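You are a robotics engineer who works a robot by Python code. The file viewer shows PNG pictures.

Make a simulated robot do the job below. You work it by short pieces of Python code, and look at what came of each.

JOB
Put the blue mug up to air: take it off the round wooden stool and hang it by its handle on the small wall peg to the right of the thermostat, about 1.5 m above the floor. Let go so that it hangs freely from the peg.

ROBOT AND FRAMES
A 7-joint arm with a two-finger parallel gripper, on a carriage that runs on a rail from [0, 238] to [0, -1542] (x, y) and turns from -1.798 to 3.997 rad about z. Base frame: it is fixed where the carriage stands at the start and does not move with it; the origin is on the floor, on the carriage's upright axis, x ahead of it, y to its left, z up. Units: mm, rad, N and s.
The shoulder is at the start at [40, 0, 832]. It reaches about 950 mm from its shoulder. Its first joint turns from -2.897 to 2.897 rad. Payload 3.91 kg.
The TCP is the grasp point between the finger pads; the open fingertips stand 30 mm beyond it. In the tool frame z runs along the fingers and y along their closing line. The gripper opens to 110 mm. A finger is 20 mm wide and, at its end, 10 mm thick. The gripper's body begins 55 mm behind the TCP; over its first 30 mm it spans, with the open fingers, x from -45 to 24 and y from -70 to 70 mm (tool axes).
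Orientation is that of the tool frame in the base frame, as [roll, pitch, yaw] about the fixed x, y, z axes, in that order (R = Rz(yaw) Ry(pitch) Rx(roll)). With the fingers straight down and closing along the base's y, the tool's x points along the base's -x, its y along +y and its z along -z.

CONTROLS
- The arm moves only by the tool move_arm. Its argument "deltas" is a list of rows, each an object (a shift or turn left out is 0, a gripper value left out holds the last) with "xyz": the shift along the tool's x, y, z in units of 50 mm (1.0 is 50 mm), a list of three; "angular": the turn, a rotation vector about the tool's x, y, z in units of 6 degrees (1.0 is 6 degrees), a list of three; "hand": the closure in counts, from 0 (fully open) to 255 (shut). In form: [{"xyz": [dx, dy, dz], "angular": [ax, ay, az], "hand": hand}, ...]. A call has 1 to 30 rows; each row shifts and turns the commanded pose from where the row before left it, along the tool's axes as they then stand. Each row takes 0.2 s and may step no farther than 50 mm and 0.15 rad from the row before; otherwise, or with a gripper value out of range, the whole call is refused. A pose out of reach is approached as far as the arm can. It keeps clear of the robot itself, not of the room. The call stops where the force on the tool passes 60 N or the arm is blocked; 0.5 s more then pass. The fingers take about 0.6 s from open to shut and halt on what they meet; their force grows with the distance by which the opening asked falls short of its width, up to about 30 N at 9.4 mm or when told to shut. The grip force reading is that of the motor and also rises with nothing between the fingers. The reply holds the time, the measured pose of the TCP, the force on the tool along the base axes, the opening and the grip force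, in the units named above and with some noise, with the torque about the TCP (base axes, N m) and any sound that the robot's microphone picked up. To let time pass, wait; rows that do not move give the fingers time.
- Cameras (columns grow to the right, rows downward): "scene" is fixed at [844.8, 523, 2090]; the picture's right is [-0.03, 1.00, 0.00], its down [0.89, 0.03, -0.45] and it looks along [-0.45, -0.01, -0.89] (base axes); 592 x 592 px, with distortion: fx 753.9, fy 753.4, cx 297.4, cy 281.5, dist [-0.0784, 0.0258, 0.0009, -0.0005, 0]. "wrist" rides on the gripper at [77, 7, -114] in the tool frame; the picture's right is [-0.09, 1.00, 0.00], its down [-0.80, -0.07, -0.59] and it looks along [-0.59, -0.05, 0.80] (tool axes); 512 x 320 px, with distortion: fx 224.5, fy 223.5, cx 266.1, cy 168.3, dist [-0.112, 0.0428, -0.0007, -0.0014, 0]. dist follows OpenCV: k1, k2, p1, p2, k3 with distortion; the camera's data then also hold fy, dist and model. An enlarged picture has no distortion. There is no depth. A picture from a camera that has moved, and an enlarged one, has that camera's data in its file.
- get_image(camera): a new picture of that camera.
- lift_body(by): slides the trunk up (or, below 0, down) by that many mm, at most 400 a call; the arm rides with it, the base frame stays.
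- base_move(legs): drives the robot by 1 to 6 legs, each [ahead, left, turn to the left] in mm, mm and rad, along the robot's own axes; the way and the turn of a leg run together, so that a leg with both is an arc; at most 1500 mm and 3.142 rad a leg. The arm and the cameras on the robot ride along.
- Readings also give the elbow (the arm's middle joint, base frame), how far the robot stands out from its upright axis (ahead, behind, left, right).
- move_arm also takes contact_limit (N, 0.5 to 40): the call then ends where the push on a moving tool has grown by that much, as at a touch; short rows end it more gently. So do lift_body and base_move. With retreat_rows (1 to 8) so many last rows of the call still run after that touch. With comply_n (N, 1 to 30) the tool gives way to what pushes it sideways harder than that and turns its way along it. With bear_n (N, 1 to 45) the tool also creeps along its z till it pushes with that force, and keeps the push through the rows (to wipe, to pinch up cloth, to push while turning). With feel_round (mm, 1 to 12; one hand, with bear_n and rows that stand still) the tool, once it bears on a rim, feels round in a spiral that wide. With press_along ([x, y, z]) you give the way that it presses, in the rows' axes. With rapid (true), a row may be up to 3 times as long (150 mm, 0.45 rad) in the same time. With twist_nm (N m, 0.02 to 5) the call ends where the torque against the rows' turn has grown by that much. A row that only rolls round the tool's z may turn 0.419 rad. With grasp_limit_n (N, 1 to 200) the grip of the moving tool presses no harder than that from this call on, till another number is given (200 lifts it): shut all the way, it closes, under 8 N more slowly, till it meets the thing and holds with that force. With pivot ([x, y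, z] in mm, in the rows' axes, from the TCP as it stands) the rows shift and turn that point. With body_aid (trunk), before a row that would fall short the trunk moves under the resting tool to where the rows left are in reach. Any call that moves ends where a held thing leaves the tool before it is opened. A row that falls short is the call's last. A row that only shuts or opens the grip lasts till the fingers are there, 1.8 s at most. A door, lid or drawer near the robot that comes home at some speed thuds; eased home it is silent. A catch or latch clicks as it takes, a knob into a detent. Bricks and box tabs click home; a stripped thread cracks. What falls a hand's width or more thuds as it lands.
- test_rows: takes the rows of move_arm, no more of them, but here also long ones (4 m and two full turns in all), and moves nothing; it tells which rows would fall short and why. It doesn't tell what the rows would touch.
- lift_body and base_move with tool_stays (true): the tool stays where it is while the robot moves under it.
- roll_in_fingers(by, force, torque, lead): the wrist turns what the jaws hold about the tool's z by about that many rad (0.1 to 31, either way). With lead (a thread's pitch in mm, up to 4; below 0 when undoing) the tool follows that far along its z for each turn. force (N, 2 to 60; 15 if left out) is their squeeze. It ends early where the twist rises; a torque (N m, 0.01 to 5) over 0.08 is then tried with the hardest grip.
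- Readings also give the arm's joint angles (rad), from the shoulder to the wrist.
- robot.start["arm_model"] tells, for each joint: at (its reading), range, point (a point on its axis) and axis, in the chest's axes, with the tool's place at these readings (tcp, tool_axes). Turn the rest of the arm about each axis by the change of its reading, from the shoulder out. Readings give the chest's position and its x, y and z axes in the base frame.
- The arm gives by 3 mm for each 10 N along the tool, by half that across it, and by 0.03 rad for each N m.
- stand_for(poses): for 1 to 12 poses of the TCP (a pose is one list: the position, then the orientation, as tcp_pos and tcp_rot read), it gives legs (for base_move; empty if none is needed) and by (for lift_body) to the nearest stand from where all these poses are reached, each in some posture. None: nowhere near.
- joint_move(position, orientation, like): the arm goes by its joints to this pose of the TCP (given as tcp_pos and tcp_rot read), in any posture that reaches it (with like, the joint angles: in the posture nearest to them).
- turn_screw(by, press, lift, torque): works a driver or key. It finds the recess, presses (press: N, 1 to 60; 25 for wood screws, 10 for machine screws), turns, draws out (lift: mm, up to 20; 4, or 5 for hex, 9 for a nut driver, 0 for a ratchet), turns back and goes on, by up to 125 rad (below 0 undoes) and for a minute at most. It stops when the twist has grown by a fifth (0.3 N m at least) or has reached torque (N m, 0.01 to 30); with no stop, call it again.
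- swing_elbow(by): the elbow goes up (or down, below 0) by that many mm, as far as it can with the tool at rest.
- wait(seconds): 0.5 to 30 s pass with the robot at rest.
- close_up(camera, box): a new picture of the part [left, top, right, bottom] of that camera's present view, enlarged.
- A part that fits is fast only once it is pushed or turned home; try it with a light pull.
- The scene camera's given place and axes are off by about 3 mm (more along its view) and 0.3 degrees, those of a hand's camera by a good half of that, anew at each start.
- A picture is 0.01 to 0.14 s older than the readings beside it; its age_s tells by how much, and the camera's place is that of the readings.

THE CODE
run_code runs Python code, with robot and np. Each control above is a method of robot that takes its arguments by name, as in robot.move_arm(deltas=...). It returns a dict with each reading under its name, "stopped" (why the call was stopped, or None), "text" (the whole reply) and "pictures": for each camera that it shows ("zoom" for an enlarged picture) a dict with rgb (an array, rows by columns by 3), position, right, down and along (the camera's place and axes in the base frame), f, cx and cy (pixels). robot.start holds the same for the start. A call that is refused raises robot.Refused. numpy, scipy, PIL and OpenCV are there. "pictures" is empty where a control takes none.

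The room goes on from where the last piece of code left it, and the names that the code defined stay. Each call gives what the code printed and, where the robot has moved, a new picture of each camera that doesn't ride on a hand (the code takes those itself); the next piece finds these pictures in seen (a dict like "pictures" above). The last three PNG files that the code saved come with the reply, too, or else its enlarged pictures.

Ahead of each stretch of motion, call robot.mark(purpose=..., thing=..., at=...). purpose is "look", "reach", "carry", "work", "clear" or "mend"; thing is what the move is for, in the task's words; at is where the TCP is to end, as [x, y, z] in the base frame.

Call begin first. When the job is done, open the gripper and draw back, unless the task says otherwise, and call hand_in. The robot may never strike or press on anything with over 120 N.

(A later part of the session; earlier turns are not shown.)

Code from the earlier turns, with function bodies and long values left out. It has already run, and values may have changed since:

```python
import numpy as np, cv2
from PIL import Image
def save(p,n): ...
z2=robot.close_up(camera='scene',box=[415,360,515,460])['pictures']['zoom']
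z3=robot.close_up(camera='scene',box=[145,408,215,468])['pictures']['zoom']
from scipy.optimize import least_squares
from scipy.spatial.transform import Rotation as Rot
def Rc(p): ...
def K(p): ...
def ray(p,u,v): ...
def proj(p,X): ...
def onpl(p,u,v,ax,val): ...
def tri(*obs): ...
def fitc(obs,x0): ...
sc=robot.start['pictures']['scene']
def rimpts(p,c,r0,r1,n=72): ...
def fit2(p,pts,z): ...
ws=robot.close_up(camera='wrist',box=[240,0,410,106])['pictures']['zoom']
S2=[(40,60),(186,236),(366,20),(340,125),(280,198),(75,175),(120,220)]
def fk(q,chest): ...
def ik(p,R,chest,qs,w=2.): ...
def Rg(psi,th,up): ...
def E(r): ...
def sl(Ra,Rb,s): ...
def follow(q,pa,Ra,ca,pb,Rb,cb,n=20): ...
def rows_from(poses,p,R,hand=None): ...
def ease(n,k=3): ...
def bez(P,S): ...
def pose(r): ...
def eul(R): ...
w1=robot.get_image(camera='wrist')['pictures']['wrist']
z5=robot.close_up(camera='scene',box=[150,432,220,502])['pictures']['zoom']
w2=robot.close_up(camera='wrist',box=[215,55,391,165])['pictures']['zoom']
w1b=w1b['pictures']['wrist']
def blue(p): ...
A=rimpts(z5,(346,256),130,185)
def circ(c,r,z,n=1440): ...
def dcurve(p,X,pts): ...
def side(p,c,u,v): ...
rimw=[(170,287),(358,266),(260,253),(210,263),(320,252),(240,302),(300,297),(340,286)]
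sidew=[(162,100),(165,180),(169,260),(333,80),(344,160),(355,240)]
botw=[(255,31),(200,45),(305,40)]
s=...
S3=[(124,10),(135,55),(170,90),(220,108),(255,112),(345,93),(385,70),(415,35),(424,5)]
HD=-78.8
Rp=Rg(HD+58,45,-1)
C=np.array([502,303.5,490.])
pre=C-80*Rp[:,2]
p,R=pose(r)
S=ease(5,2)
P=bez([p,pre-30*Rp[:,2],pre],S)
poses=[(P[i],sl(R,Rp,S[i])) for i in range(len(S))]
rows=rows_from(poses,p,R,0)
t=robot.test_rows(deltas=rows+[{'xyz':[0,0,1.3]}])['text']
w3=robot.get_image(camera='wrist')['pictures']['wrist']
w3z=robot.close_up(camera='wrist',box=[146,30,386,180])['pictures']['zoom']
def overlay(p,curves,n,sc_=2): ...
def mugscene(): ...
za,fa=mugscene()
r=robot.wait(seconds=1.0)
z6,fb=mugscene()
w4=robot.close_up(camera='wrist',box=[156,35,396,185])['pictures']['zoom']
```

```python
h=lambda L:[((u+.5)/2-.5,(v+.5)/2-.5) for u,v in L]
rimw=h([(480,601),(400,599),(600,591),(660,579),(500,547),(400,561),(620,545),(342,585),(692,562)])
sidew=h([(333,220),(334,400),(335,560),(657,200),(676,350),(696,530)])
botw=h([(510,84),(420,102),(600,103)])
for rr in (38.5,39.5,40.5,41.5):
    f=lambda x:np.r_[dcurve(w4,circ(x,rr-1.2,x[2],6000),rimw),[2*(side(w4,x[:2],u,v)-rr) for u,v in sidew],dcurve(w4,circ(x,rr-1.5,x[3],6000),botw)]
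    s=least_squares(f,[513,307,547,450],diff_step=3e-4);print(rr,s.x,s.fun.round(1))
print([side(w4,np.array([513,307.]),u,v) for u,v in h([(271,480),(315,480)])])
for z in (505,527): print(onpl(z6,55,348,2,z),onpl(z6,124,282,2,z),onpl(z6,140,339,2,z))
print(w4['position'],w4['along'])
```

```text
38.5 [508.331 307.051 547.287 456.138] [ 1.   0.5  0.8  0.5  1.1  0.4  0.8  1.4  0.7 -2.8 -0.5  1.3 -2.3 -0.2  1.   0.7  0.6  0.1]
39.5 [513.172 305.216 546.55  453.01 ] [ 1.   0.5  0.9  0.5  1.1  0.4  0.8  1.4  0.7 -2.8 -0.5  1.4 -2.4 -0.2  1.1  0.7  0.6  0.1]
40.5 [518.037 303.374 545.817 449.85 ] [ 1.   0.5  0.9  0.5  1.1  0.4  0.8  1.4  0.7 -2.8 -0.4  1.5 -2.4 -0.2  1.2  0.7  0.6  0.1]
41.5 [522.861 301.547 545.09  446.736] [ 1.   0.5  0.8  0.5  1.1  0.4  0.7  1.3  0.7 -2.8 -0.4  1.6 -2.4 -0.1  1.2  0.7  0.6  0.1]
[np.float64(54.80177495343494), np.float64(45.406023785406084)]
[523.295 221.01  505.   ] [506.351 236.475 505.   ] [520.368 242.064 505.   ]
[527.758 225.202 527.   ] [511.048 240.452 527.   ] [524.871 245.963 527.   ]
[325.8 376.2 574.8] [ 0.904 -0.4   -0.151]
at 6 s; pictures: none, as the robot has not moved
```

```python
HD=-77.2
Rp=Rg(HD+58,45,-1); C=np.array([513.3,305.7,494.]); G=C-18*Rp[:,2]
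p,R=pose(r)
S=ease(5,2);P=bez([p,G-35*Rp[:,2],G],S)
poses=[(P[i],sl(R,Rp,S[i])) for i in range(len(S))]
rows=rows_from(poses,p,R,0)
robot.mark(purpose='reach',thing='blue mug',at=G.tolist())
r=robot.move_arm(deltas=rows); print(r['tcp_pos'],r['tcp_rot'],r['ft_force'],r['stopped'],G,eul(Rp))
w5=robot.get_image(camera='wrist')['pictures']['wrist']
m=blue(w5)[60:180,190:350];cen=np.argwhere(m).mean(0)+[60,190];print(cen,proj(w5,C))
if r['stopped'] is None and abs(cen[1]-proj(w5,C)[0,0])<10:
    r=robot.move_arm(deltas=[{'hand':255}]); print(r['text'])
w6=robot.get_image(camera='wrist')['pictures']['wrist']
overlay(w6,[circ(C,39.7,546,90),circ(C,37,452,90)],'w6.png')
z7=robot.close_up(camera='scene',box=[142,417,242,517])['pictures']['zoom'];save(z7,'z7.png')
```

```text
[502.2, 309.6, 508.4] [3.136, 0.787, 2.802] [-0.5, 0.7, 0.6] None [501.28  309.886 506.728] [3.142 0.785 2.806]
[128.686 270.216] [[265.228 141.666]]
time_s: 8.2
tcp_pos: [502.6, 309.9, 508.5]
tcp_rot: [3.14, 0.788, 2.807]
ft_force: [0.0, 0.5, 0.1]
mean force: [0.16, 0.44, 0.0]
ft_torque: [0.05, -0.05, 0.08]
finger_gap: 77.8
finger_force: 30.3
joint angles: [-1.023, 1.072, -0.232, 1.812, -1.569, 0.543, 2.765]
elbow: [229.8, 293.8, 981.3]
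joints allow a turn about the tool's z of: [0.175, -5.76]
trunk travel left (down, up): [-277.0, 313.0]
robot x, y, heading: [-2.4, -2.5, -0.002]
stands out: [545.0, 209.0, 448.0, 1752.0]
chest position: [0.6, -0.9, 831.7]
chest axes: [[1.0, 0.0, 0.0], [0.0, 1.0, 0.0], [0.0, 0.0, 1.0]]
at 8 s; pictures: scene, w6.png, z7.png
```

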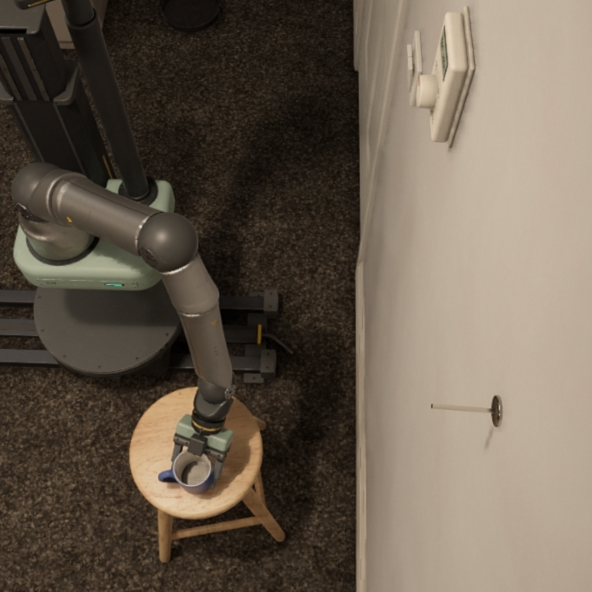

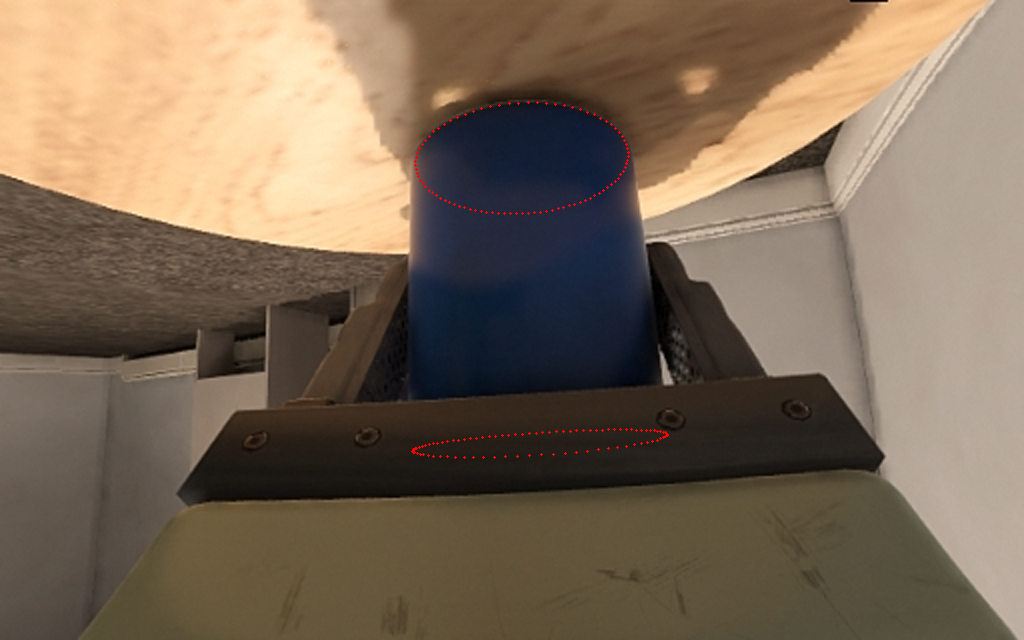

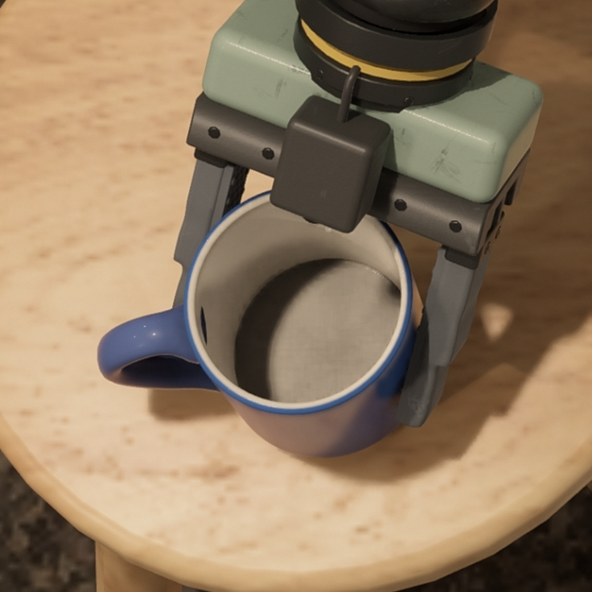

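```python
pg,Rgr=pose(r)
Rm0=Rot.from_euler('z',HD,degrees=True).as_matrix()
Rtm=Rgr.T@Rm0; ctm=Rgr.T@(C-pg); print(ctm,Rtm)
def inmug(p,u,v,c,Rm,w=0):
    o=Rm.T@(p['position']-c);d=Rm.T@ray(p,u,v);return o+d*(w-o[1])/d[1]
print('outer',[inmug(w4,u,v,C,Rm0)[[0,2]].round(1).tolist() for u,v in h([(330,308),(300,360),(280,420),(271,480),(280,525),(305,555),(333,568)])])
print('inner',[inmug(w4,u,v,C,Rm0)[[0,2]].round(1).tolist() for u,v in h([(331,393),(320,440),(315,480),(322,510),(334,523)])])
robot.mark(purpose='carry',thing='blue mug',at=[645,637,1410])
r=robot.lift_body(by=300);print(r['text'])
w7=robot.get_image(camera='wrist')['pictures']['wrist']
def mugpose(r):
    p,R=pose(r);return p+R@ctm,R@Rtm
def mugcurves(c,Rm): return [circ([0,0],39.7,52.5,90)@Rm.T+c,circ([0,0],37,-42,90)@Rm.T+c]
overlay(w7,mugcurves(*mugpose(r)),'w7.png')
```

```text
[ 2.179 -0.483 18.368] [[-0.373 -0.598 -0.709]
 [-0.849  0.529  0.001]
 [ 0.374  0.602 -0.705]]
outer [[56.4, -30.1], [68.9, -18.5], [77.9, -3.1], [82.2, 13.7], [78.9, 27.4], [69.1, 37.4], [58.5, 42.4]]
inner [[57.1, -5.7], [61.9, 6.5], [64.3, 17.2], [62.0, 26.1], [57.6, 30.4]]
time_s: 12.3
tcp_pos: [503.7, 309.2, 806.9]
tcp_rot: [3.14, 0.79, 2.803]
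ft_force: [-0.2, -0.1, -3.4]
ft_torque: [0.02, 0.02, 0.01]
finger_gap: 77.8
finger_force: 29.9
joint angles: [-1.019, 1.066, -0.229, 1.813, -1.571, 0.545, 2.763]
elbow: [231.9, 293.5, 1280.3]
trunk travel left (down, up): [-577.0, 13.0]
robot x, y, heading: [-2.4, -2.5, -0.002]
stands out: [546.0, 209.0, 448.0, 1752.0]
chest position: [-0.5, -0.4, 1130.4]
chest axes: [[1.0, 0.0, -0.0001], [0.0, 1.0, -0.0001], [0.0001, 0.0001, 1.0]]
at 12 s; pictures: scene, w7.png
```

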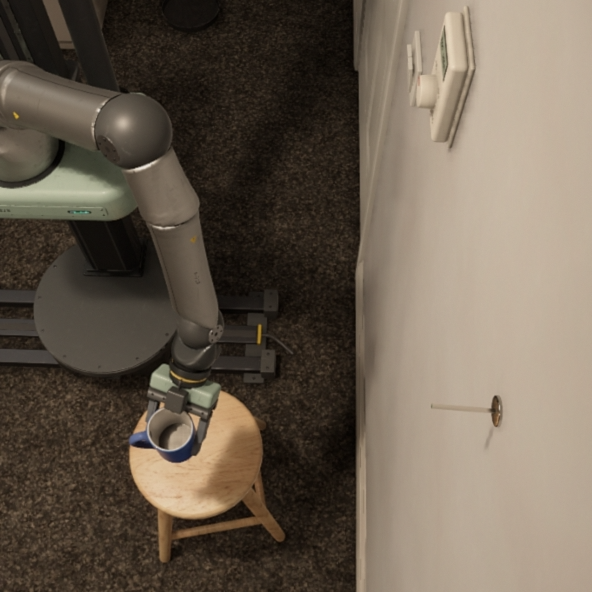

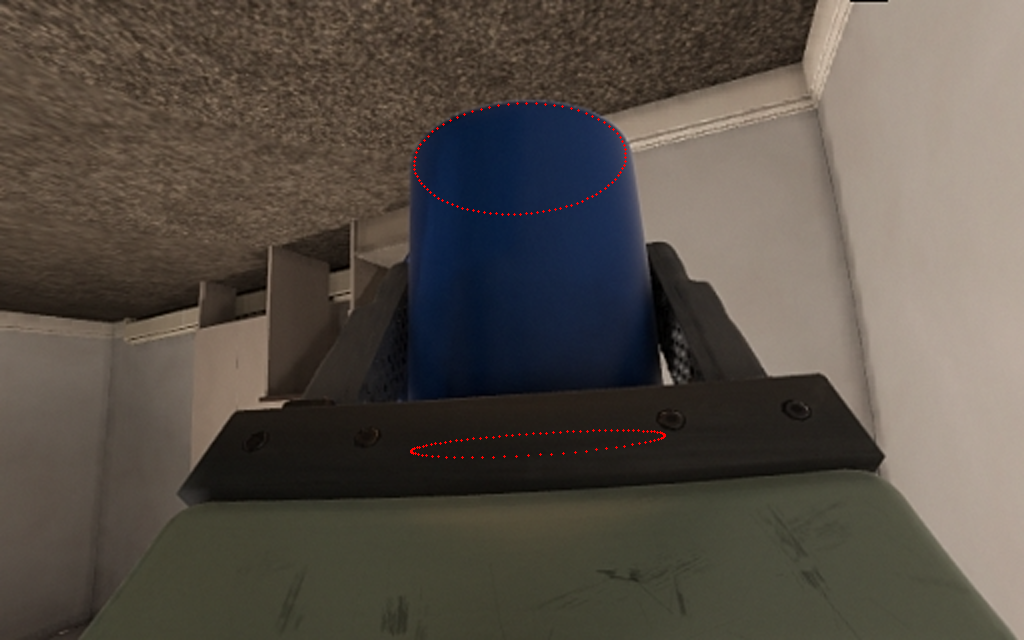

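```python
def tcp_for(c,Rm):
    R=Rm@Rtm.T;return np.array(c,float)-R@ctm,R
p,R=pose(r)
cam_t=R.T@(w7['position']-p); camR=Rc(w7)@R
def wcam(pp,RR):
    M=camR@RR.T;return dict(w7,position=pp+RR@cam_t,right=M[0],down=M[1],along=M[2])
Rmh=Rot.from_euler('y',-70,degrees=True).as_matrix()
peg=np.array([[653,690,1470],[653,632,1480.]])
for c in ([647,560,1420],[647,540,1380],[620,540,1380],[600,540,1380],[600,520,1350],[630,560,1400]):
    print(c,proj(wcam(*tcp_for(c,Rmh)),peg).round().tolist(),proj(sc,c).round())
pv,Rh=tcp_for([620,540,1380],Rmh);ph,_=tcp_for([650,650,1425],Rmh)
S=ease(20);P=bez([p,[600,370,1150],pv],S)
poses=[(P[i],sl(R,Rh,S[i])) for i in range(len(S))]
print(robot.test_rows(deltas=rows_from(poses+[(ph,Rh)],p,R))['text'])
print(robot.stand_for(poses=[[*ph,*eul(Rh)]])['text'])
for by in (0,120,200):
    q=np.array(r['joint angles']);ch=np.array(r['chest position'])+[0,by,0]
    P=bez([p+[0,by,0],[600,370+by*.7,1150],pv],S)
    print(by)
    for i,(pp,RR) in enumerate([(P[i],sl(R,Rh,S[i])) for i in range(len(S))]+[(ph,Rh)]):
        q,e=ik(pp,RR,ch,q)
        if i%4==0: print(q.round(2),round(e,1),fk(q,ch)[2][[3,5]].round().tolist())
```

```text
[647, 560, 1420] [[293.0, 177.0], [260.0, 178.0]] [[345. 417.]]
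[647, 540, 1380] [[277.0, 190.0], [246.0, 193.0]] [[322. 428.]]
[620, 540, 1380] [[271.0, 174.0], [239.0, 174.0]] [[322. 401.]]
[600, 540, 1380] [[266.0, 162.0], [235.0, 160.0]] [[323. 381.]]
[600, 520, 1350] [[259.0, 172.0], [230.0, 172.0]] [[302. 390.]]
[630, 560, 1400] [[276.0, 172.0], [242.0, 173.0]] [[344. 405.]]
every row is in reach
legs: [[0.1, 224.7, 0.0]]
by: 0.0
0
[-1.03  1.06 -0.24  1.82 -1.58  0.55  2.75] 0.0 [[228.0, 293.0, 1285.0], [366.0, 358.0, 957.0]]
[-1.13  0.89 -0.35  1.88 -1.75  0.66  2.62] 0.0 [[188.0, 281.0, 1342.0], [363.0, 367.0, 1037.0]]
[-1.2   0.73 -0.46  1.88 -2.02  0.71  2.45] 0.0 [[155.0, 253.0, 1392.0], [370.0, 371.0, 1125.0]]
[-1.23  0.6  -0.54  1.79 -2.34  0.68  2.29] 0.0 [[140.0, 222.0, 1425.0], [392.0, 377.0, 1216.0]]
[-1.16  0.55 -0.52  1.55 -2.75  0.53  2.24] 0.0 [[147.0, 200.0, 1438.0], [425.0, 394.0, 1313.0]]
[-0.86  0.88  0.06  0.64 -1.86  0.24  0.86] 0.3 [[246.0, 240.0, 1344.0], [472.0, 517.0, 1401.0]]
120
[-1.03  1.06 -0.24  1.82 -1.58  0.55  2.76] 0.0 [[228.0, 413.0, 1285.0], [366.0, 477.0, 956.0]]
[-1.12  0.89 -0.36  1.92 -1.82  0.65  2.69] 0.0 [[190.0, 400.0, 1342.0], [361.0, 471.0, 1031.0]]
[-1.18  0.7  -0.48  1.99 -2.16  0.74  2.58] 0.0 [[159.0, 364.0, 1399.0], [368.0, 452.0, 1117.0]]
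[-1.18  0.52 -0.56  1.96 -2.56  0.74  2.46] 0.0 [[142.0, 313.0, 1444.0], [390.0, 429.0, 1207.0]]
[-0.19  0.39  0.57  1.82 -2.86  0.71  1.9 ] 0.4 [[206.0, 172.0, 1470.0], [425.0, 411.0, 1309.0]]
[-0.18  0.73  1.03  1.24 -2.56  0.52  1.01] 0.0 [[298.0, 200.0, 1400.0], [472.0, 517.0, 1401.0]]
200
[-1.03  1.06 -0.24  1.82 -1.59  0.55  2.76] 0.0 [[228.0, 493.0, 1285.0], [366.0, 557.0, 956.0]]
[-1.11  0.89 -0.36  1.95 -1.86  0.65  2.73] 0.0 [[191.0, 478.0, 1343.0], [361.0, 541.0, 1030.0]]
[-1.15  0.68 -0.49  2.04 -2.24  0.76  2.65] 0.0 [[163.0, 436.0, 1404.0], [368.0, 508.0, 1114.0]]
[-1.13  0.48 -0.57  2.06 -2.68  0.79  2.55] 0.0 [[145.0, 374.0, 1454.0], [390.0, 466.0, 1204.0]]
[ 0.49  0.66  1.37  1.95 -2.86  0.79  1.45] 0.1 [[268.0, 119.0, 1426.0], [425.0, 423.0, 1308.0]]
[ 0.16  0.77  1.37  1.46 -2.64  0.56  0.94] 0.0 [[313.0, 192.0, 1397.0], [472.0, 517.0, 1401.0]]
at 12 s; pictures: scene
```

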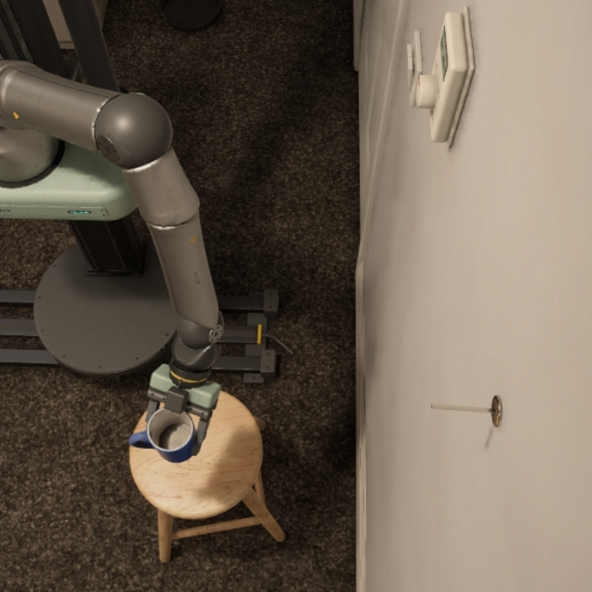

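```python
for c,s_ in (([620,560,1290],1),([600,570,1290],1),([590,580,1310],1),([600,590,1330],1),([580,590,1350],1),([620,540,1290],.8),([620,500,1350],.5),([630,520,1380],.6),([635,530,1400],.7),([635,540,1410],.6)):
    pp,_=tcp_for(c,Rmh);print(c,s_,proj(wcam(pp,sl(R,Rh,s_)),peg).round().tolist())
by=150;ch=np.array(r['chest position'])+[0,by,0];qa=np.array(r['joint angles'])
qh,e=ik(ph,Rh,ch,np.array([-.7,.5,0,1.3,0,-.5,-1.5]));print(qh,e)
for c,s_ in (([590,580,1310],1),([635,530,1400],.6)):
    pp,_=tcp_for(c,Rmh);qv,e=ik(pp,sl(R,Rh,s_),ch,qh);print(qv,e)
    for s in np.linspace(0,1,7):
        a,B,pts=fk(qa+(qv-qa)*s,ch);print(a.round(),B[:,2],pts[[3,5]].round().tolist())
```

```text
[620, 560, 1290] 1 [[221.0, 198.0], [186.0, 202.0]]
[600, 570, 1290] 1 [[213.0, 187.0], [177.0, 189.0]]
[590, 580, 1310] 1 [[214.0, 175.0], [177.0, 176.0]]
[600, 590, 1330] 1 [[219.0, 175.0], [180.0, 175.0]]
[580, 590, 1350] 1 [[225.0, 156.0], [186.0, 153.0]]
[620, 540, 1290] 0.8 [[268.0, 234.0], [234.0, 238.0]]
[620, 500, 1350] 0.5 [[381.0, 261.0], [340.0, 264.0]]
[630, 520, 1380] 0.6 [[359.0, 236.0], [319.0, 238.0]]
[635, 530, 1400] 0.7 [[343.0, 215.0], [305.0, 216.0]]
[635, 540, 1410] 0.6 [[364.0, 220.0], [320.0, 221.0]]
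[-0.617  0.482  0.131  1.331  0.213 -0.362 -1.2  ] 0.006788830704586643
[-0.54   0.357  0.162  1.866  0.05  -0.762 -1.028] 0.017835948016495504
[503. 460. 808.] [ 0.672 -0.232 -0.704] [[230.0, 444.0, 1282.0], [366.0, 508.0, 952.0]]
[485. 493. 827.] [ 0.499 -0.083 -0.863] [[240.0, 413.0, 1322.0], [383.0, 510.0, 1004.0]]
[481. 544. 875.] [ 0.403  0.182 -0.897] [[242.0, 379.0, 1359.0], [399.0, 506.0, 1059.0]]
[495. 593. 955.] [ 0.412  0.465 -0.784] [[237.0, 343.0, 1394.0], [410.0, 498.0, 1116.0]]
[ 522.  621. 1063.] [ 0.511  0.669 -0.54 ] [[225.0, 308.0, 1424.0], [417.0, 484.0, 1173.0]]
[ 553.  615. 1186.] [ 0.657  0.722 -0.218] [[206.0, 273.0, 1451.0], [418.0, 467.0, 1231.0]]
[ 574.  571. 1309.] [0.791 0.602 0.11 ] [[180.0, 241.0, 1473.0], [412.0, 447.0, 1286.0]]
[-0.572  0.305  0.193  1.531  1.363 -0.595 -1.776] 0.06481834782844316
[503. 460. 808.] [ 0.672 -0.232 -0.704] [[230.0, 444.0, 1282.0], [366.0, 508.0, 952.0]]
[490. 510. 840.] [ 0.484 -0.087 -0.871] [[237.0, 412.0, 1325.0], [391.0, 528.0, 1018.0]]
[500. 585. 912.] [ 0.422  0.227 -0.878] [[237.0, 378.0, 1364.0], [413.0, 538.0, 1092.0]]
[ 536.  642. 1031.] [ 0.517  0.506 -0.69 ] [[229.0, 342.0, 1401.0], [430.0, 538.0, 1173.0]]
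[ 583.  647. 1174.] [ 0.706  0.583 -0.402] [[214.0, 305.0, 1433.0], [438.0, 528.0, 1257.0]]
[ 617.  598. 1307.] [ 0.884  0.433 -0.174] [[191.0, 270.0, 1460.0], [435.0, 509.0, 1342.0]]
[ 619.  520. 1399.] [ 0.976  0.176 -0.132] [[161.0, 237.0, 1482.0], [419.0, 484.0, 1426.0]]
at 12 s; pictures: none, as the robot has not moved
```

```python
for c in ([560,575,1220],[560,585,1250],[550,585,1270],[570,580,1230],[550,570,1200],[560,590,1290]):
    print(c,proj(wcam(*tcp_for(c,Rmh)),peg).round().tolist(),proj(sc,c).round())
for by in (100,150,220):
    d=np.array([0,by,0.])
    pv,_=tcp_for([560,580,1245],Rmh);pi_,_=tcp_for([647,600,1420],Rmh)
    S=ease(16);P=bez([p,p+[0,0,220],pv-d],S)
    poses=[(P[i],sl(R,Rh,S[i])) for i in range(len(S))]+[(pi_-d,Rh),(ph-d+[10,0,25],Rh),(ph-d-150*Rh[:,2],Rh)]
    print(by,robot.test_rows(deltas=rows_from(poses,p,R))['text'])
    q=qa.copy();ch=np.array(r['chest position'])
    for i,(pp,RR) in enumerate(poses):
        q,e=ik(pp,RR,ch,q)
        if i%3==0 or i>14: print(q.round(2),round(e,1),(fk(q,ch)[2][[3,5]]+d).round().tolist())
```

```text
[560, 575, 1220] [[181.0, 183.0], [146.0, 184.0]] [[348. 394.]]
[560, 585, 1250] [[185.0, 175.0], [149.0, 176.0]] [[359. 386.]]
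[550, 585, 1270] [[191.0, 164.0], [154.0, 164.0]] [[360. 373.]]
[570, 580, 1230] [[182.0, 186.0], [147.0, 187.0]] [[353. 400.]]
[550, 570, 1200] [[176.0, 183.0], [143.0, 184.0]] [[343. 391.]]
[560, 590, 1290] [[197.0, 164.0], [159.0, 163.0]] [[366. 375.]]
100 would fall short: row 15, 16, 17 (row 15: joint 5 at its end (1 is at the shoulder); short by 18.0 mm and 0.07 rad; another posture of the arm reaches the last pose; with body_aid the robot looks for a place from which the rows are in reach)
[-1.03  1.06 -0.24  1.83 -1.59  0.56  2.77] 0.0 [[226.0, 394.0, 1286.0], [363.0, 456.0, 956.0]]
[-1.15  0.92 -0.34  1.97 -1.83  0.69  2.79] 0.0 [[182.0, 391.0, 1332.0], [333.0, 449.0, 1008.0]]
[-1.26  0.78 -0.44  2.07 -2.09  0.83  2.69] 0.0 [[144.0, 372.0, 1377.0], [316.0, 441.0, 1066.0]]
[-1.32  0.66 -0.54  2.08 -2.39  0.92  2.56] 0.0 [[123.0, 346.0, 1410.0], [324.0, 437.0, 1122.0]]
[-1.32  0.58 -0.61  1.99 -2.76  0.91  2.45] 0.0 [[119.0, 321.0, 1431.0], [355.0, 440.0, 1183.0]]
[-0.35  0.54  0.6   1.88 -2.86  0.95  1.72] 14.1 [[241.0, 195.0, 1440.0], [374.0, 457.0, 1228.0]]
[-0.35  0.52  0.54  1.35 -2.78  0.42  1.59] 0.0 [[237.0, 193.0, 1444.0], [469.0, 467.0, 1396.0]]
[-0.57  0.62  0.35  1.06 -2.49  0.29  1.36] 0.0 [[243.0, 245.0, 1419.0], [482.0, 517.0, 1426.0]]
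[-0.43  0.21  0.44  1.8  -2.78  0.58  1.8 ] 0.0 [[135.0, 160.0, 1495.0], [354.0, 427.0, 1385.0]]
150 would fall short: row 14, 15, 16, 17 (row 14: joint 5 at its end (1 is at the shoulder); short by 24.0 mm and 0.087 rad; another posture of the arm reaches the last pose; with body_aid the robot looks for a place from which the rows are in reach)
[-1.03  1.06 -0.24  1.83 -1.59  0.56  2.77] 0.0 [[226.0, 444.0, 1286.0], [363.0, 506.0, 956.0]]
[-1.15  0.93 -0.34  1.98 -1.84  0.69  2.8 ] 0.0 [[184.0, 442.0, 1330.0], [333.0, 496.0, 1004.0]]
[-1.25  0.78 -0.44  2.1  -2.13  0.85  2.74] 0.0 [[147.0, 422.0, 1375.0], [315.0, 479.0, 1060.0]]
[-1.3   0.65 -0.55  2.14 -2.46  0.95  2.62] 0.0 [[127.0, 391.0, 1413.0], [323.0, 462.0, 1117.0]]
[-1.29  0.54 -0.64  2.09 -2.85  0.97  2.51] 0.0 [[122.0, 356.0, 1441.0], [354.0, 449.0, 1180.0]]
[ 0.19  0.79  1.29  1.99 -2.86  1.01  1.27] 25.0 [[319.0, 131.0, 1390.0], [371.0, 458.0, 1242.0]]
[ 0.14  0.7   1.25  1.48 -2.69  0.54  1.1 ] 0.0 [[295.0, 150.0, 1415.0], [469.0, 467.0, 1396.0]]
[-0.08  0.72  1.13  1.24 -2.5   0.47  0.91] 0.0 [[300.0, 205.0, 1404.0], [482.0, 517.0, 1426.0]]
[ 0.47  0.61  1.62  1.91 -2.64  0.77  1.13] 0.0 [[249.0, 85.0, 1443.0], [354.0, 427.0, 1385.0]]
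220 would fall short: row 13, 14, 15, 16, 17 (row 13: joint 5 at its end (1 is at the shoulder); short by 21.0 mm and 0.087 rad; another posture of the arm reaches the last pose; with body_aid the robot looks for a place from which the rows are in reach)
[-1.03  1.06 -0.24  1.83 -1.59  0.56  2.77] 0.0 [[226.0, 514.0, 1285.0], [363.0, 576.0, 956.0]]
[-1.15  0.93 -0.34  1.98 -1.86  0.69  2.82] 0.0 [[185.0, 512.0, 1328.0], [332.0, 563.0, 1001.0]]
[-1.24  0.79 -0.45  2.13 -2.17  0.86  2.79] 0.0 [[151.0, 491.0, 1374.0], [315.0, 535.0, 1054.0]]
[-1.27  0.64 -0.57  2.22 -2.54  1.    2.69] 0.0 [[133.0, 454.0, 1417.0], [322.0, 500.0, 1111.0]]
[-0.34  0.42  0.4   2.2  -2.86  1.12  2.07] 12.9 [[209.0, 296.0, 1464.0], [347.0, 476.0, 1182.0]]
[ 0.37  1.77  2.02  2.13 -2.86  1.09  0.11] 22.8 [[403.0, 117.0, 1071.0], [387.0, 436.0, 1242.0]]
[ 0.2   1.47  2.17  1.63 -2.63  0.93 -0.03] 0.0 [[414.0, 174.0, 1190.0], [469.0, 467.0, 1396.0]]
[ 0.06  1.39  2.16  1.42 -2.63  0.89 -0.06] 0.0 [[411.0, 228.0, 1220.0], [482.0, 517.0, 1426.0]]
[ 0.32  1.49  2.25  2.03 -2.63  1.21  0.09] 0.0 [[407.0, 131.0, 1184.0], [353.0, 427.0, 1385.0]]
at 12 s; pictures: scene
```

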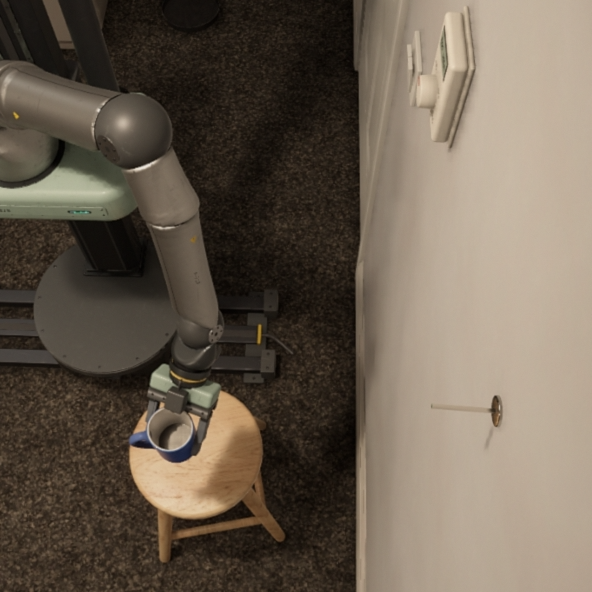

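```python
ch=np.array(r['chest position']);d=np.array([0,150,0.])
for c,ro,pi in (([590,400,1340],70,20),([590,400,1340],70,30),([590,400,1340],60,30),([580,400,1320],70,25),([590,400,1340],80,25),([570,400,1330],75,25)):
    Rm=Rot.from_euler('y',-ro,degrees=True).as_matrix()@Rot.from_euler('z',pi,degrees=True).as_matrix()
    pp,RR=tcp_for(c,Rm);qv,e=ik(pp,RR,ch,qh)
    print(c,ro,pi,proj(wcam(pp,RR),peg).round().tolist(),proj(wcam(pp+d,RR),peg).round().tolist(),qv.round(2),RR[:,2],np.degrees(Rot.from_matrix(R.T@RR).magnitude()).round())
print(np.degrees(Rot.from_matrix(R.T@Rh).magnitude()))
for s in np.linspace(0,1,7):
    a,B,pts=fk(qa+(qv-qa)*s,ch);print(a.round(),B[:,2],pts[[3,5]].round().tolist())
```

```text
[590, 400, 1340] 70 20 [[235.0, 177.0], [218.0, 177.0]] [[195.0, 168.0], [162.0, 165.0]] [-0.31  0.24  0.3   1.81 -0.45 -0.38 -0.84] [ 0.712  0.694 -0.105] 114.0
[590, 400, 1340] 70 30 [[207.0, 178.0], [191.0, 177.0]] [[170.0, 167.0], [136.0, 163.0]] [ 0.2   0.33  0.92  1.74 -0.38 -0.14 -1.2 ] [ 0.671  0.709 -0.22 ] 122.0
[590, 400, 1340] 60 30 [[208.0, 190.0], [192.0, 192.0]] [[170.0, 185.0], [136.0, 186.0]] [ 0.26  0.37  1.02  1.66  0.07  0.07 -1.57] [ 0.622  0.709 -0.333] 118.0
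[580, 400, 1320] 70 25 [[211.0, 177.0], [194.0, 176.0]] [[169.0, 167.0], [134.0, 164.0]] [-0.29  0.23  0.32  1.84 -0.53 -0.36 -0.84] [ 0.692  0.704 -0.162] 118.0
[590, 400, 1340] 80 25 [[223.0, 166.0], [207.0, 162.0]] [[185.0, 150.0], [153.0, 142.0]] [-0.41  0.25  0.18  1.84 -0.43 -0.5  -1.03] [ 0.709  0.704 -0.039] 123.0
[570, 400, 1330] 75 25 [[215.0, 164.0], [198.0, 161.0]] [[174.0, 149.0], [141.0, 141.0]] [-0.4   0.2   0.21  1.88 -0.43 -0.43 -0.96] [ 0.703  0.704 -0.101] 120.0
100.46084341677972
[503. 310. 808.] [ 0.672 -0.232 -0.704] [[230.0, 294.0, 1282.0], [366.0, 358.0, 952.0]]
[503. 334. 846.] [ 0.548 -0.104 -0.83 ] [[242.0, 254.0, 1330.0], [391.0, 356.0, 1016.0]]
[511. 366. 905.] [ 0.482  0.105 -0.87 ] [[244.0, 211.0, 1374.0], [412.0, 345.0, 1083.0]]
[526. 396. 987.] [ 0.483  0.34  -0.807] [[234.0, 166.0, 1414.0], [427.0, 326.0, 1153.0]]
[ 543.  413. 1091.] [ 0.541  0.544 -0.642] [[213.0, 123.0, 1448.0], [432.0, 302.0, 1222.0]]
[ 556.  411. 1208.] [ 0.626  0.672 -0.396] [[181.0, 83.0, 1475.0], [427.0, 273.0, 1290.0]]
[ 556.  389. 1332.] [ 0.703  0.704 -0.101] [[141.0, 51.0, 1495.0], [411.0, 244.0, 1353.0]]
at 12 s; pictures: none, as the robot has not moved
```

```python
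Rm=Rot.from_euler('y',-74,degrees=True).as_matrix()@Rot.from_euler('z',11,degrees=True).as_matrix()
pp,RR=tcp_for([550,402,1210],Rm);qv,e=ik(pp,RR,ch,qh)
U=proj(wcam(pp+d,RR),peg);print(U,qv,e)
assert U[0,0]<166 and U[0,1]<175
robot.mark(purpose='carry',thing='blue mug',at=ph.tolist())
r=robot.joint_move(position=pp.tolist(),orientation=eul(RR).tolist(),like=qv.tolist());print(r['text'])
r8=r;w8=robot.get_image(camera='wrist')['pictures']['wrist'];overlay(w8,mugcurves(*mugpose(r)),'w8.png')
if r['stopped'] is None and r['finger_gap']>75:
    r=robot.base_move(legs=[[0,150,0]]);print(r['text'])
    w9=robot.get_image(camera='wrist')['pictures']['wrist'];overlay(w9,mugcurves(*mugpose(r))+[peg],'w9.png')
    u,v=proj(w9,peg).mean(0)
    w9z=robot.close_up(camera='wrist',box=[int(u-44),int(v-27),int(u+44),int(v+28)])['pictures']['zoom'];overlay(w9z,[peg],'w9z.png')
```

```text
[[154.133 169.908]
 [119.705 168.454]] [-0.529  0.401  0.133  2.104 -0.093 -0.977 -1.113] 0.02230584086749066
Traceback (most recent call last):
  File "code20", line 6, in <module>
    r=robot.joint_move(position=pp.tolist(),orientation=eul(RR).tolist(),like=qv.tolist());print(r['text'])
Refused: it found no way there; nothing moved
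at 12 s; pictures: scene
```

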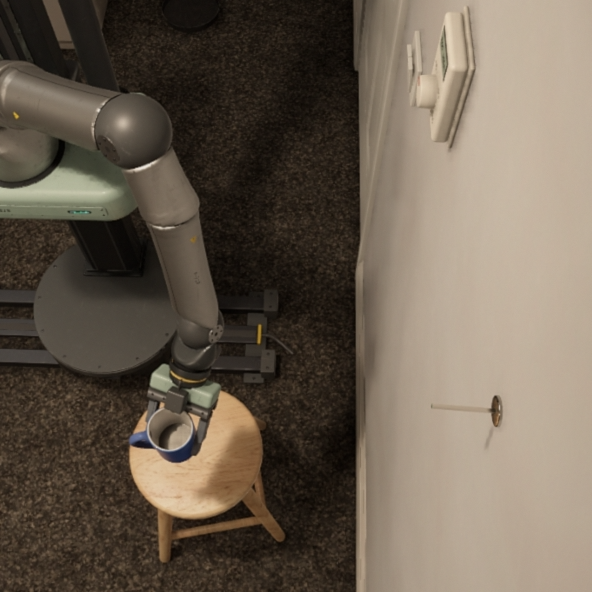

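```python
for s in np.linspace(0,1,9):
    a,B,pts=fk(qa+(qv-qa)*s,ch);print(a.round(),B[:,2],(B@Rtm)[:,2],pts[[3,5]].round().tolist())
def jposes(qa,qb,pb,Rb,n):
    out=[fk(qa+(qb-qa)*s,ch)[:2] for s in ease(n)];out[-1]=(pb,Rb);return out
print(robot.test_rows(deltas=rows_from(jposes(qa,qv,pp,RR,24),p,R))['text'])
print(robot.test_rows(deltas=rows_from([(pp,RR)],p,R))['text'])
print(robot.stand_for(poses=[[*pp,*eul(RR)]])['text'])
```

```text
[503. 310. 808.] [ 0.672 -0.232 -0.704] [-0.002 -0.001  1.   ] [[230.0, 294.0, 1282.0], [366.0, 358.0, 952.0]]
[479. 322. 810.] [ 0.511 -0.137 -0.848] [0.244 0.073 0.967] [[239.0, 271.0, 1310.0], [374.0, 350.0, 984.0]]
[460. 348. 827.] [ 0.386  0.037 -0.922] [0.367 0.115 0.923] [[244.0, 247.0, 1337.0], [381.0, 341.0, 1016.0]]
[452. 382. 861.] [ 0.32   0.254 -0.913] [0.35  0.122 0.929] [[245.0, 222.0, 1363.0], [387.0, 329.0, 1048.0]]
[457. 413. 912.] [ 0.322  0.471 -0.821] [0.2   0.07  0.977] [[243.0, 196.0, 1387.0], [391.0, 317.0, 1080.0]]
[471. 435. 977.] [ 0.388  0.646 -0.658] [-0.067 -0.036  0.997] [[236.0, 170.0, 1410.0], [392.0, 303.0, 1111.0]]
[ 493.  440. 1052.] [ 0.498  0.746 -0.442] [-0.41  -0.137  0.902] [[226.0, 144.0, 1431.0], [391.0, 288.0, 1142.0]]
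[ 516.  426. 1131.] [ 0.628  0.752 -0.198] [-0.746 -0.143  0.65 ] [[212.0, 119.0, 1449.0], [388.0, 272.0, 1172.0]]
[ 535.  391. 1210.] [0.747 0.663 0.048] [-0.961  0.     0.276] [[195.0, 96.0, 1466.0], [382.0, 256.0, 1200.0]]
every row is in reach
would fall short: row 1 (row 1: joint 5 at its end (1 is at the shoulder); short by 72.0 mm and 0.349 rad; another posture of the arm reaches the last pose; with body_aid the robot looks for a place from which the rows are in reach)
legs: []
by: 0.0
at 12 s; pictures: scene
```

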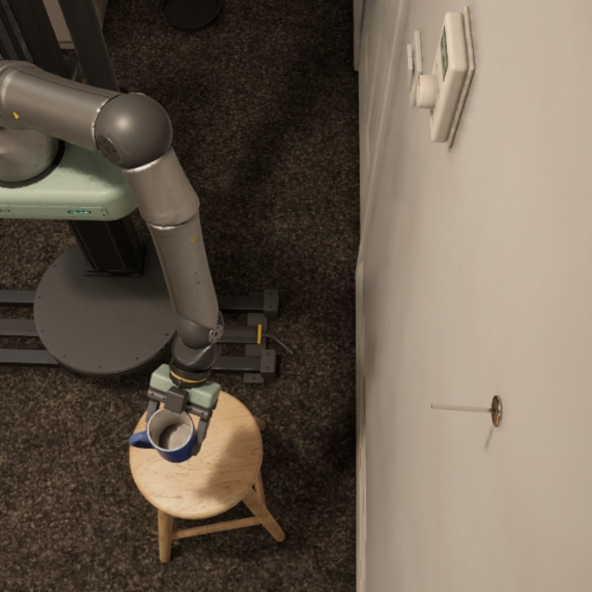

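```python
ss=np.linspace(0,1,200);FP=[fk(qa+(qv-qa)*s,ch)[:2] for s in ss]
L=np.r_[0,np.cumsum([max(np.linalg.norm(b[0]-a[0])/50,Rot.from_matrix(a[1].T@b[1]).magnitude()/.15) for a,b in zip(FP,FP[1:])])]
n=min(27,int(L[-1]*1.15)+3);print(L[-1],n)
poses=[fk(qa+(qv-qa)*np.interp(s*L[-1],L,ss),ch)[:2] for s in ease(n)];poses[-1]=(pp,RR)
t=robot.test_rows(deltas=rows_from(poses+[(pi_-d,Rh),(ph-d+[10,0,25],Rh),(ph-d-150*Rh[:,2],Rh)],p,R))['text'];print(t)
assert 'every row' in t
robot.mark(purpose='carry',thing='blue mug',at=ph.tolist())
r=robot.move_arm(deltas=rows_from(poses,p,R));print(r['text']);print(pp,eul(RR))
r8=r;w8=robot.get_image(camera='wrist')['pictures']['wrist'];overlay(w8,mugcurves(*mugpose(r)),'w8.png')
if r['stopped'] is None and r['finger_gap']>75 and np.linalg.norm(pose(r)[0]-pp)<10:
    r=robot.base_move(legs=[[0,150,0]]);print(r['text'])
    w9=robot.get_image(camera='wrist')['pictures']['wrist'];overlay(w9,mugcurves(*mugpose(r))+[peg],'w9.png')
    u,v=proj(w9,peg).mean(0)
    w9z=robot.close_up(camera='wrist',box=[int(u-44),int(v-27),int(u+44),int(v+28)])['pictures']['zoom'];overlay(w9z,[peg],'w9z.png')
```

```text
20.257700495818284 26
every row is in reach
time_s: 18.3
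tcp_pos: [535.3, 392.2, 1211.5]
tcp_rot: [-1.519, 0.454, -0.823]
ft_force: [0.2, 0.4, -2.6]
ft_torque: [-0.02, 0.11, 0.01]
finger_gap: 77.8
finger_force: 30.1
joint angles: [-1.573, 0.777, -1.199, 2.105, -0.154, -1.065, -0.312]
elbow: [74.4, 275.6, 1392.0]
joints allow a turn about the tool's z of: [6.283, -3.316]
trunk travel left (down, up): [-577.0, 13.0]
robot x, y, heading: [-2.4, -2.5, -0.002]
stands out: [576.0, 209.0, 448.0, 1752.0]
chest position: [0.1, -0.3, 1132.1]
chest axes: [[1.0, 0.0, -0.0002], [0.0, 1.0, 0.0], [0.0002, 0.0, 1.0]]
[ 534.812  391.437 1209.638] [-1.517  0.453 -0.822]
time_s: 19.9
tcp_pos: [533.5, 541.5, 1211.3]
tcp_rot: [-1.519, 0.454, -0.822]
ft_force: [-0.9, 0.2, -3.1]
ft_torque: [-0.02, 0.04, -0.01]
finger_gap: 77.8
finger_force: 30.2
joint angles: [-1.571, 0.777, -1.199, 2.105, -0.155, -1.066, -0.312]
elbow: [73.7, 422.0, 1394.1]
trunk travel left (down, up): [-577.0, 13.0]
robot x, y, heading: [-2.1, 144.1, -0.005]
stands out: [576.0, 209.0, 435.0, 1901.0]
chest position: [-0.9, 148.1, 1132.6]
chest axes: [[1.0, 0.0015, -0.0002], [-0.0015, 1.0, -0.0002], [0.0002, 0.0002, 1.0]]
at 20 s; pictures: scene, w8.png, w9.png, w9z.png
```

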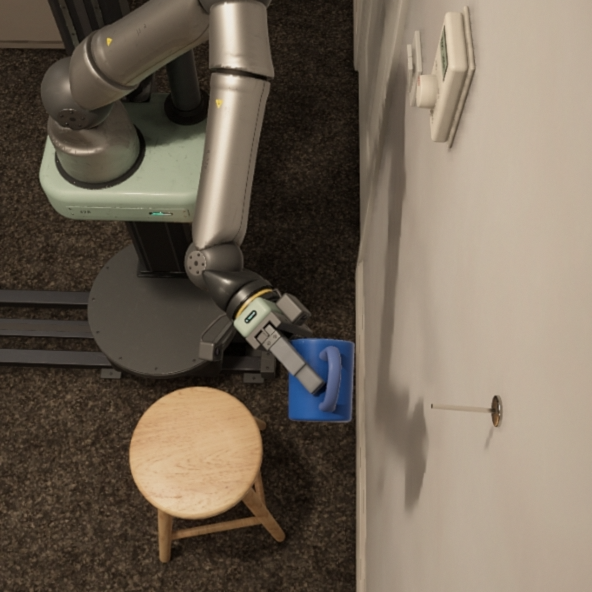

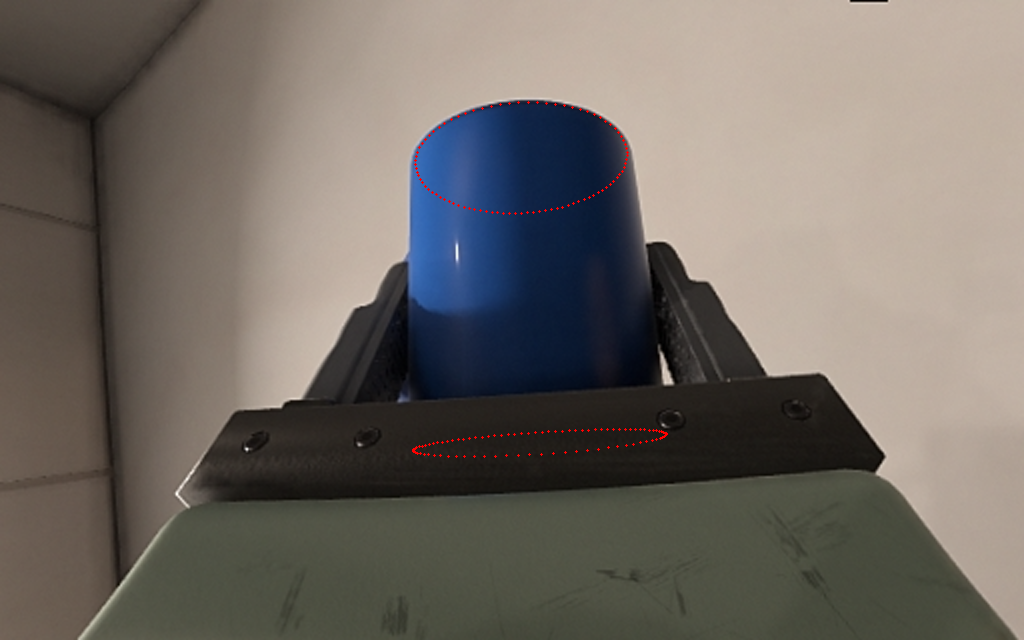

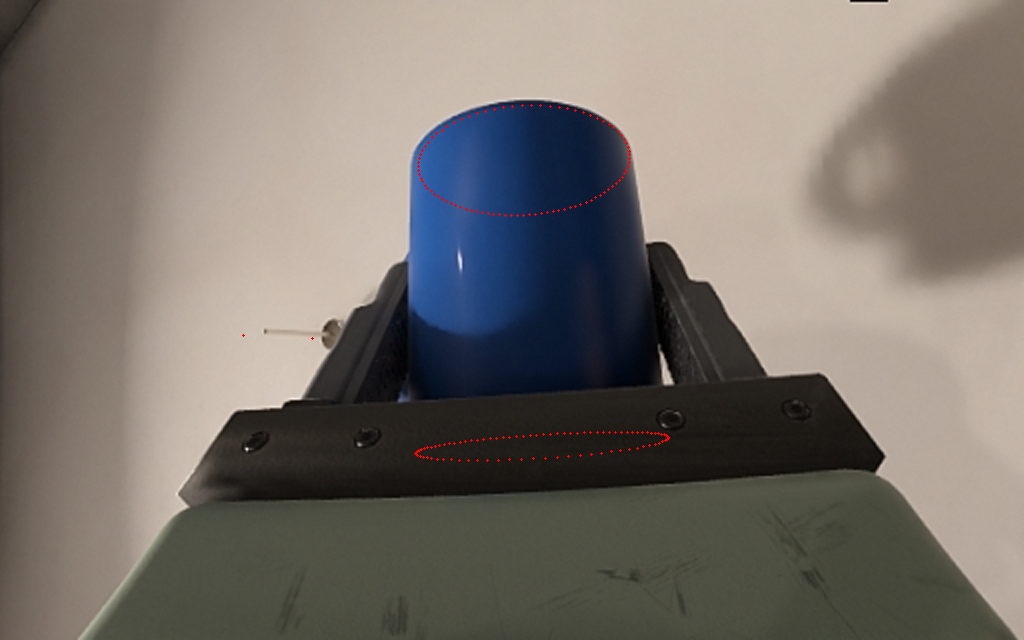

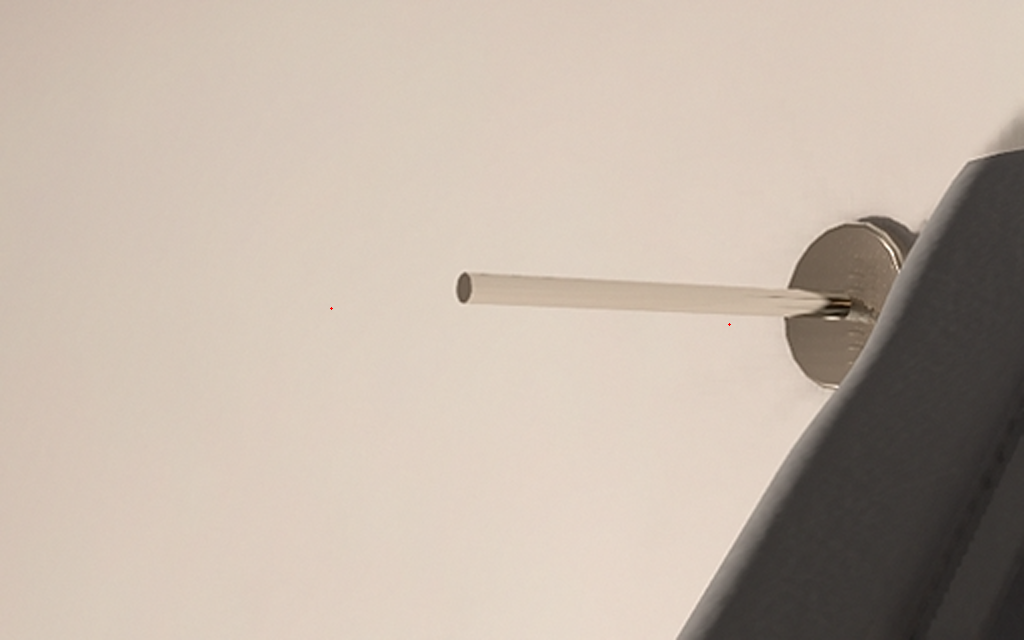

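```python
r9=r
(tu,tv),(bu,bv)=h([(464,288),(846,305)])
print('tip',tri((w9z,tu,tv),(z2,99,270)));print('root',tri((w9z,bu,bv),(z2,474,301)))
print(w9['position'],w9z['position'],wcam(*pose(r))['position'])
z8=robot.close_up(camera='scene',box=[270,330,370,430])['pictures']['zoom']
def hcurve(c,Rm,w=0):
    Q=np.array([(40,40),(52,39),(62,35),(70,26),(73,15),(70,0),(63,-13),(52,-25),(40,-32)],float)
    t=np.linspace(0,8,50);Q=np.c_[np.interp(t,range(9),Q[:,0]),np.full(50,w),np.interp(t,range(9),Q[:,1])]
    return Q@Rm.T+c
c,Rm=mugpose(r);print(c)
overlay(z8,mugcurves(c,Rm)+[hcurve(c,Rm)],'z8.png')
```

```text
tip (array([ 645.634,  633.883, 1454.998]), [np.float64(0.06826430216830401), np.float64(0.06826430216833151)])
root (array([ 646.255,  691.75 , 1446.559]), [np.float64(0.3499164630803911), np.float64(0.3499164630806336)])
[ 494.4  417.2 1165.9] [ 494.4  417.2 1165.9] [ 493.067  417.654 1165.62 ]
[ 548.68   552.076 1211.632]
at 20 s; pictures: z8.png
```

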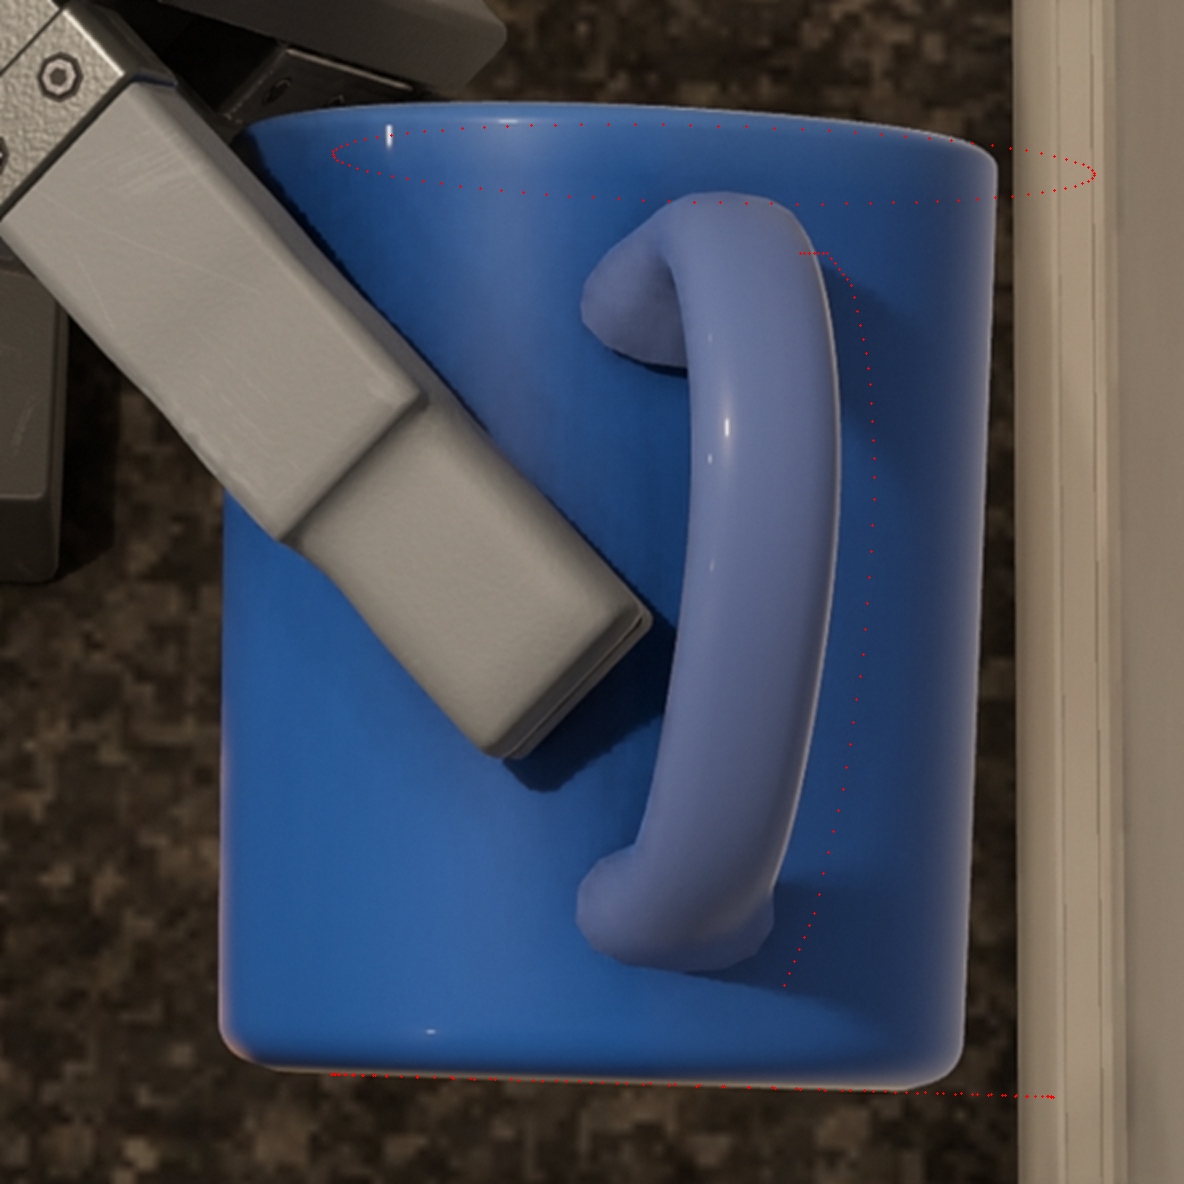

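```python
def sh(p,o): return dict(p,position=p['position']+np.array(o,float))
u,v=proj(w9,[646.2,691.7,1446.6])[0]
pw=robot.close_up(camera='wrist',box=[int(u-16),int(v-9),int(u+16),int(v+11)])['pictures']['zoom']
ps=robot.close_up(camera='scene',box=[477,391,517,431])['pictures']['zoom']
overlay(pw,[],'pw.png');overlay(ps,[],'ps.png',1)
for oy in (0,5,8,11):
    T=tri((w9z,tu,tv),(sh(z2,[1,oy,0]),99,270))[0];B_=tri((w9z,bu,bv),(sh(z2,[1,oy,0]),474,301))[0]
    dw=[np.linalg.norm(onpl(w9z,a,b,1,B_[1])-B_) for a,b in h([(858,222),(828,389),(785,305),(800,255),(797,360)])]
    ds=[np.linalg.norm(onpl(sh(z2,[1,oy,0]),a,b,1,B_[1])-B_) for a,b in [(474,208),(476,395),(450,290)]]
    print(oy,T,B_,np.round(dw,2),np.round(ds,2))
print([onpl(w7,a,b,2,0).round() for a,b in h([(803,63),(835,5)])],[onpl(ws,a,b,2,0).round() for a,b in [(423,2),(363,318)]])
```

```text
0 [ 646.198  633.985 1455.113] [ 646.791  691.86  1446.6  ] [13.38 13.88 13.78 13.99 13.41] [13.81 14.08 14.84]
5 [ 648.39   637.924 1460.393] [ 648.473  695.699 1450.591] [14.   13.66 14.09 14.53 13.39] [14.16 13.57 14.47]
8 [ 649.705  640.287 1463.561] [ 649.482  698.002 1452.985] [14.37 13.53 14.28 14.86 13.38] [14.37 13.26 14.25]
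11 [ 651.02   642.65  1466.728] [ 650.492  700.305 1455.379] [14.74 13.4  14.47 15.19 13.38] [14.58 12.97 14.04]
[array([1583.,  687.,    0.]), array([1411.,  724.,    0.])] [array([421., 685.,   0.]), array([889., 686.,   0.])]
at 20 s; pictures: pw.png, ps.png
```

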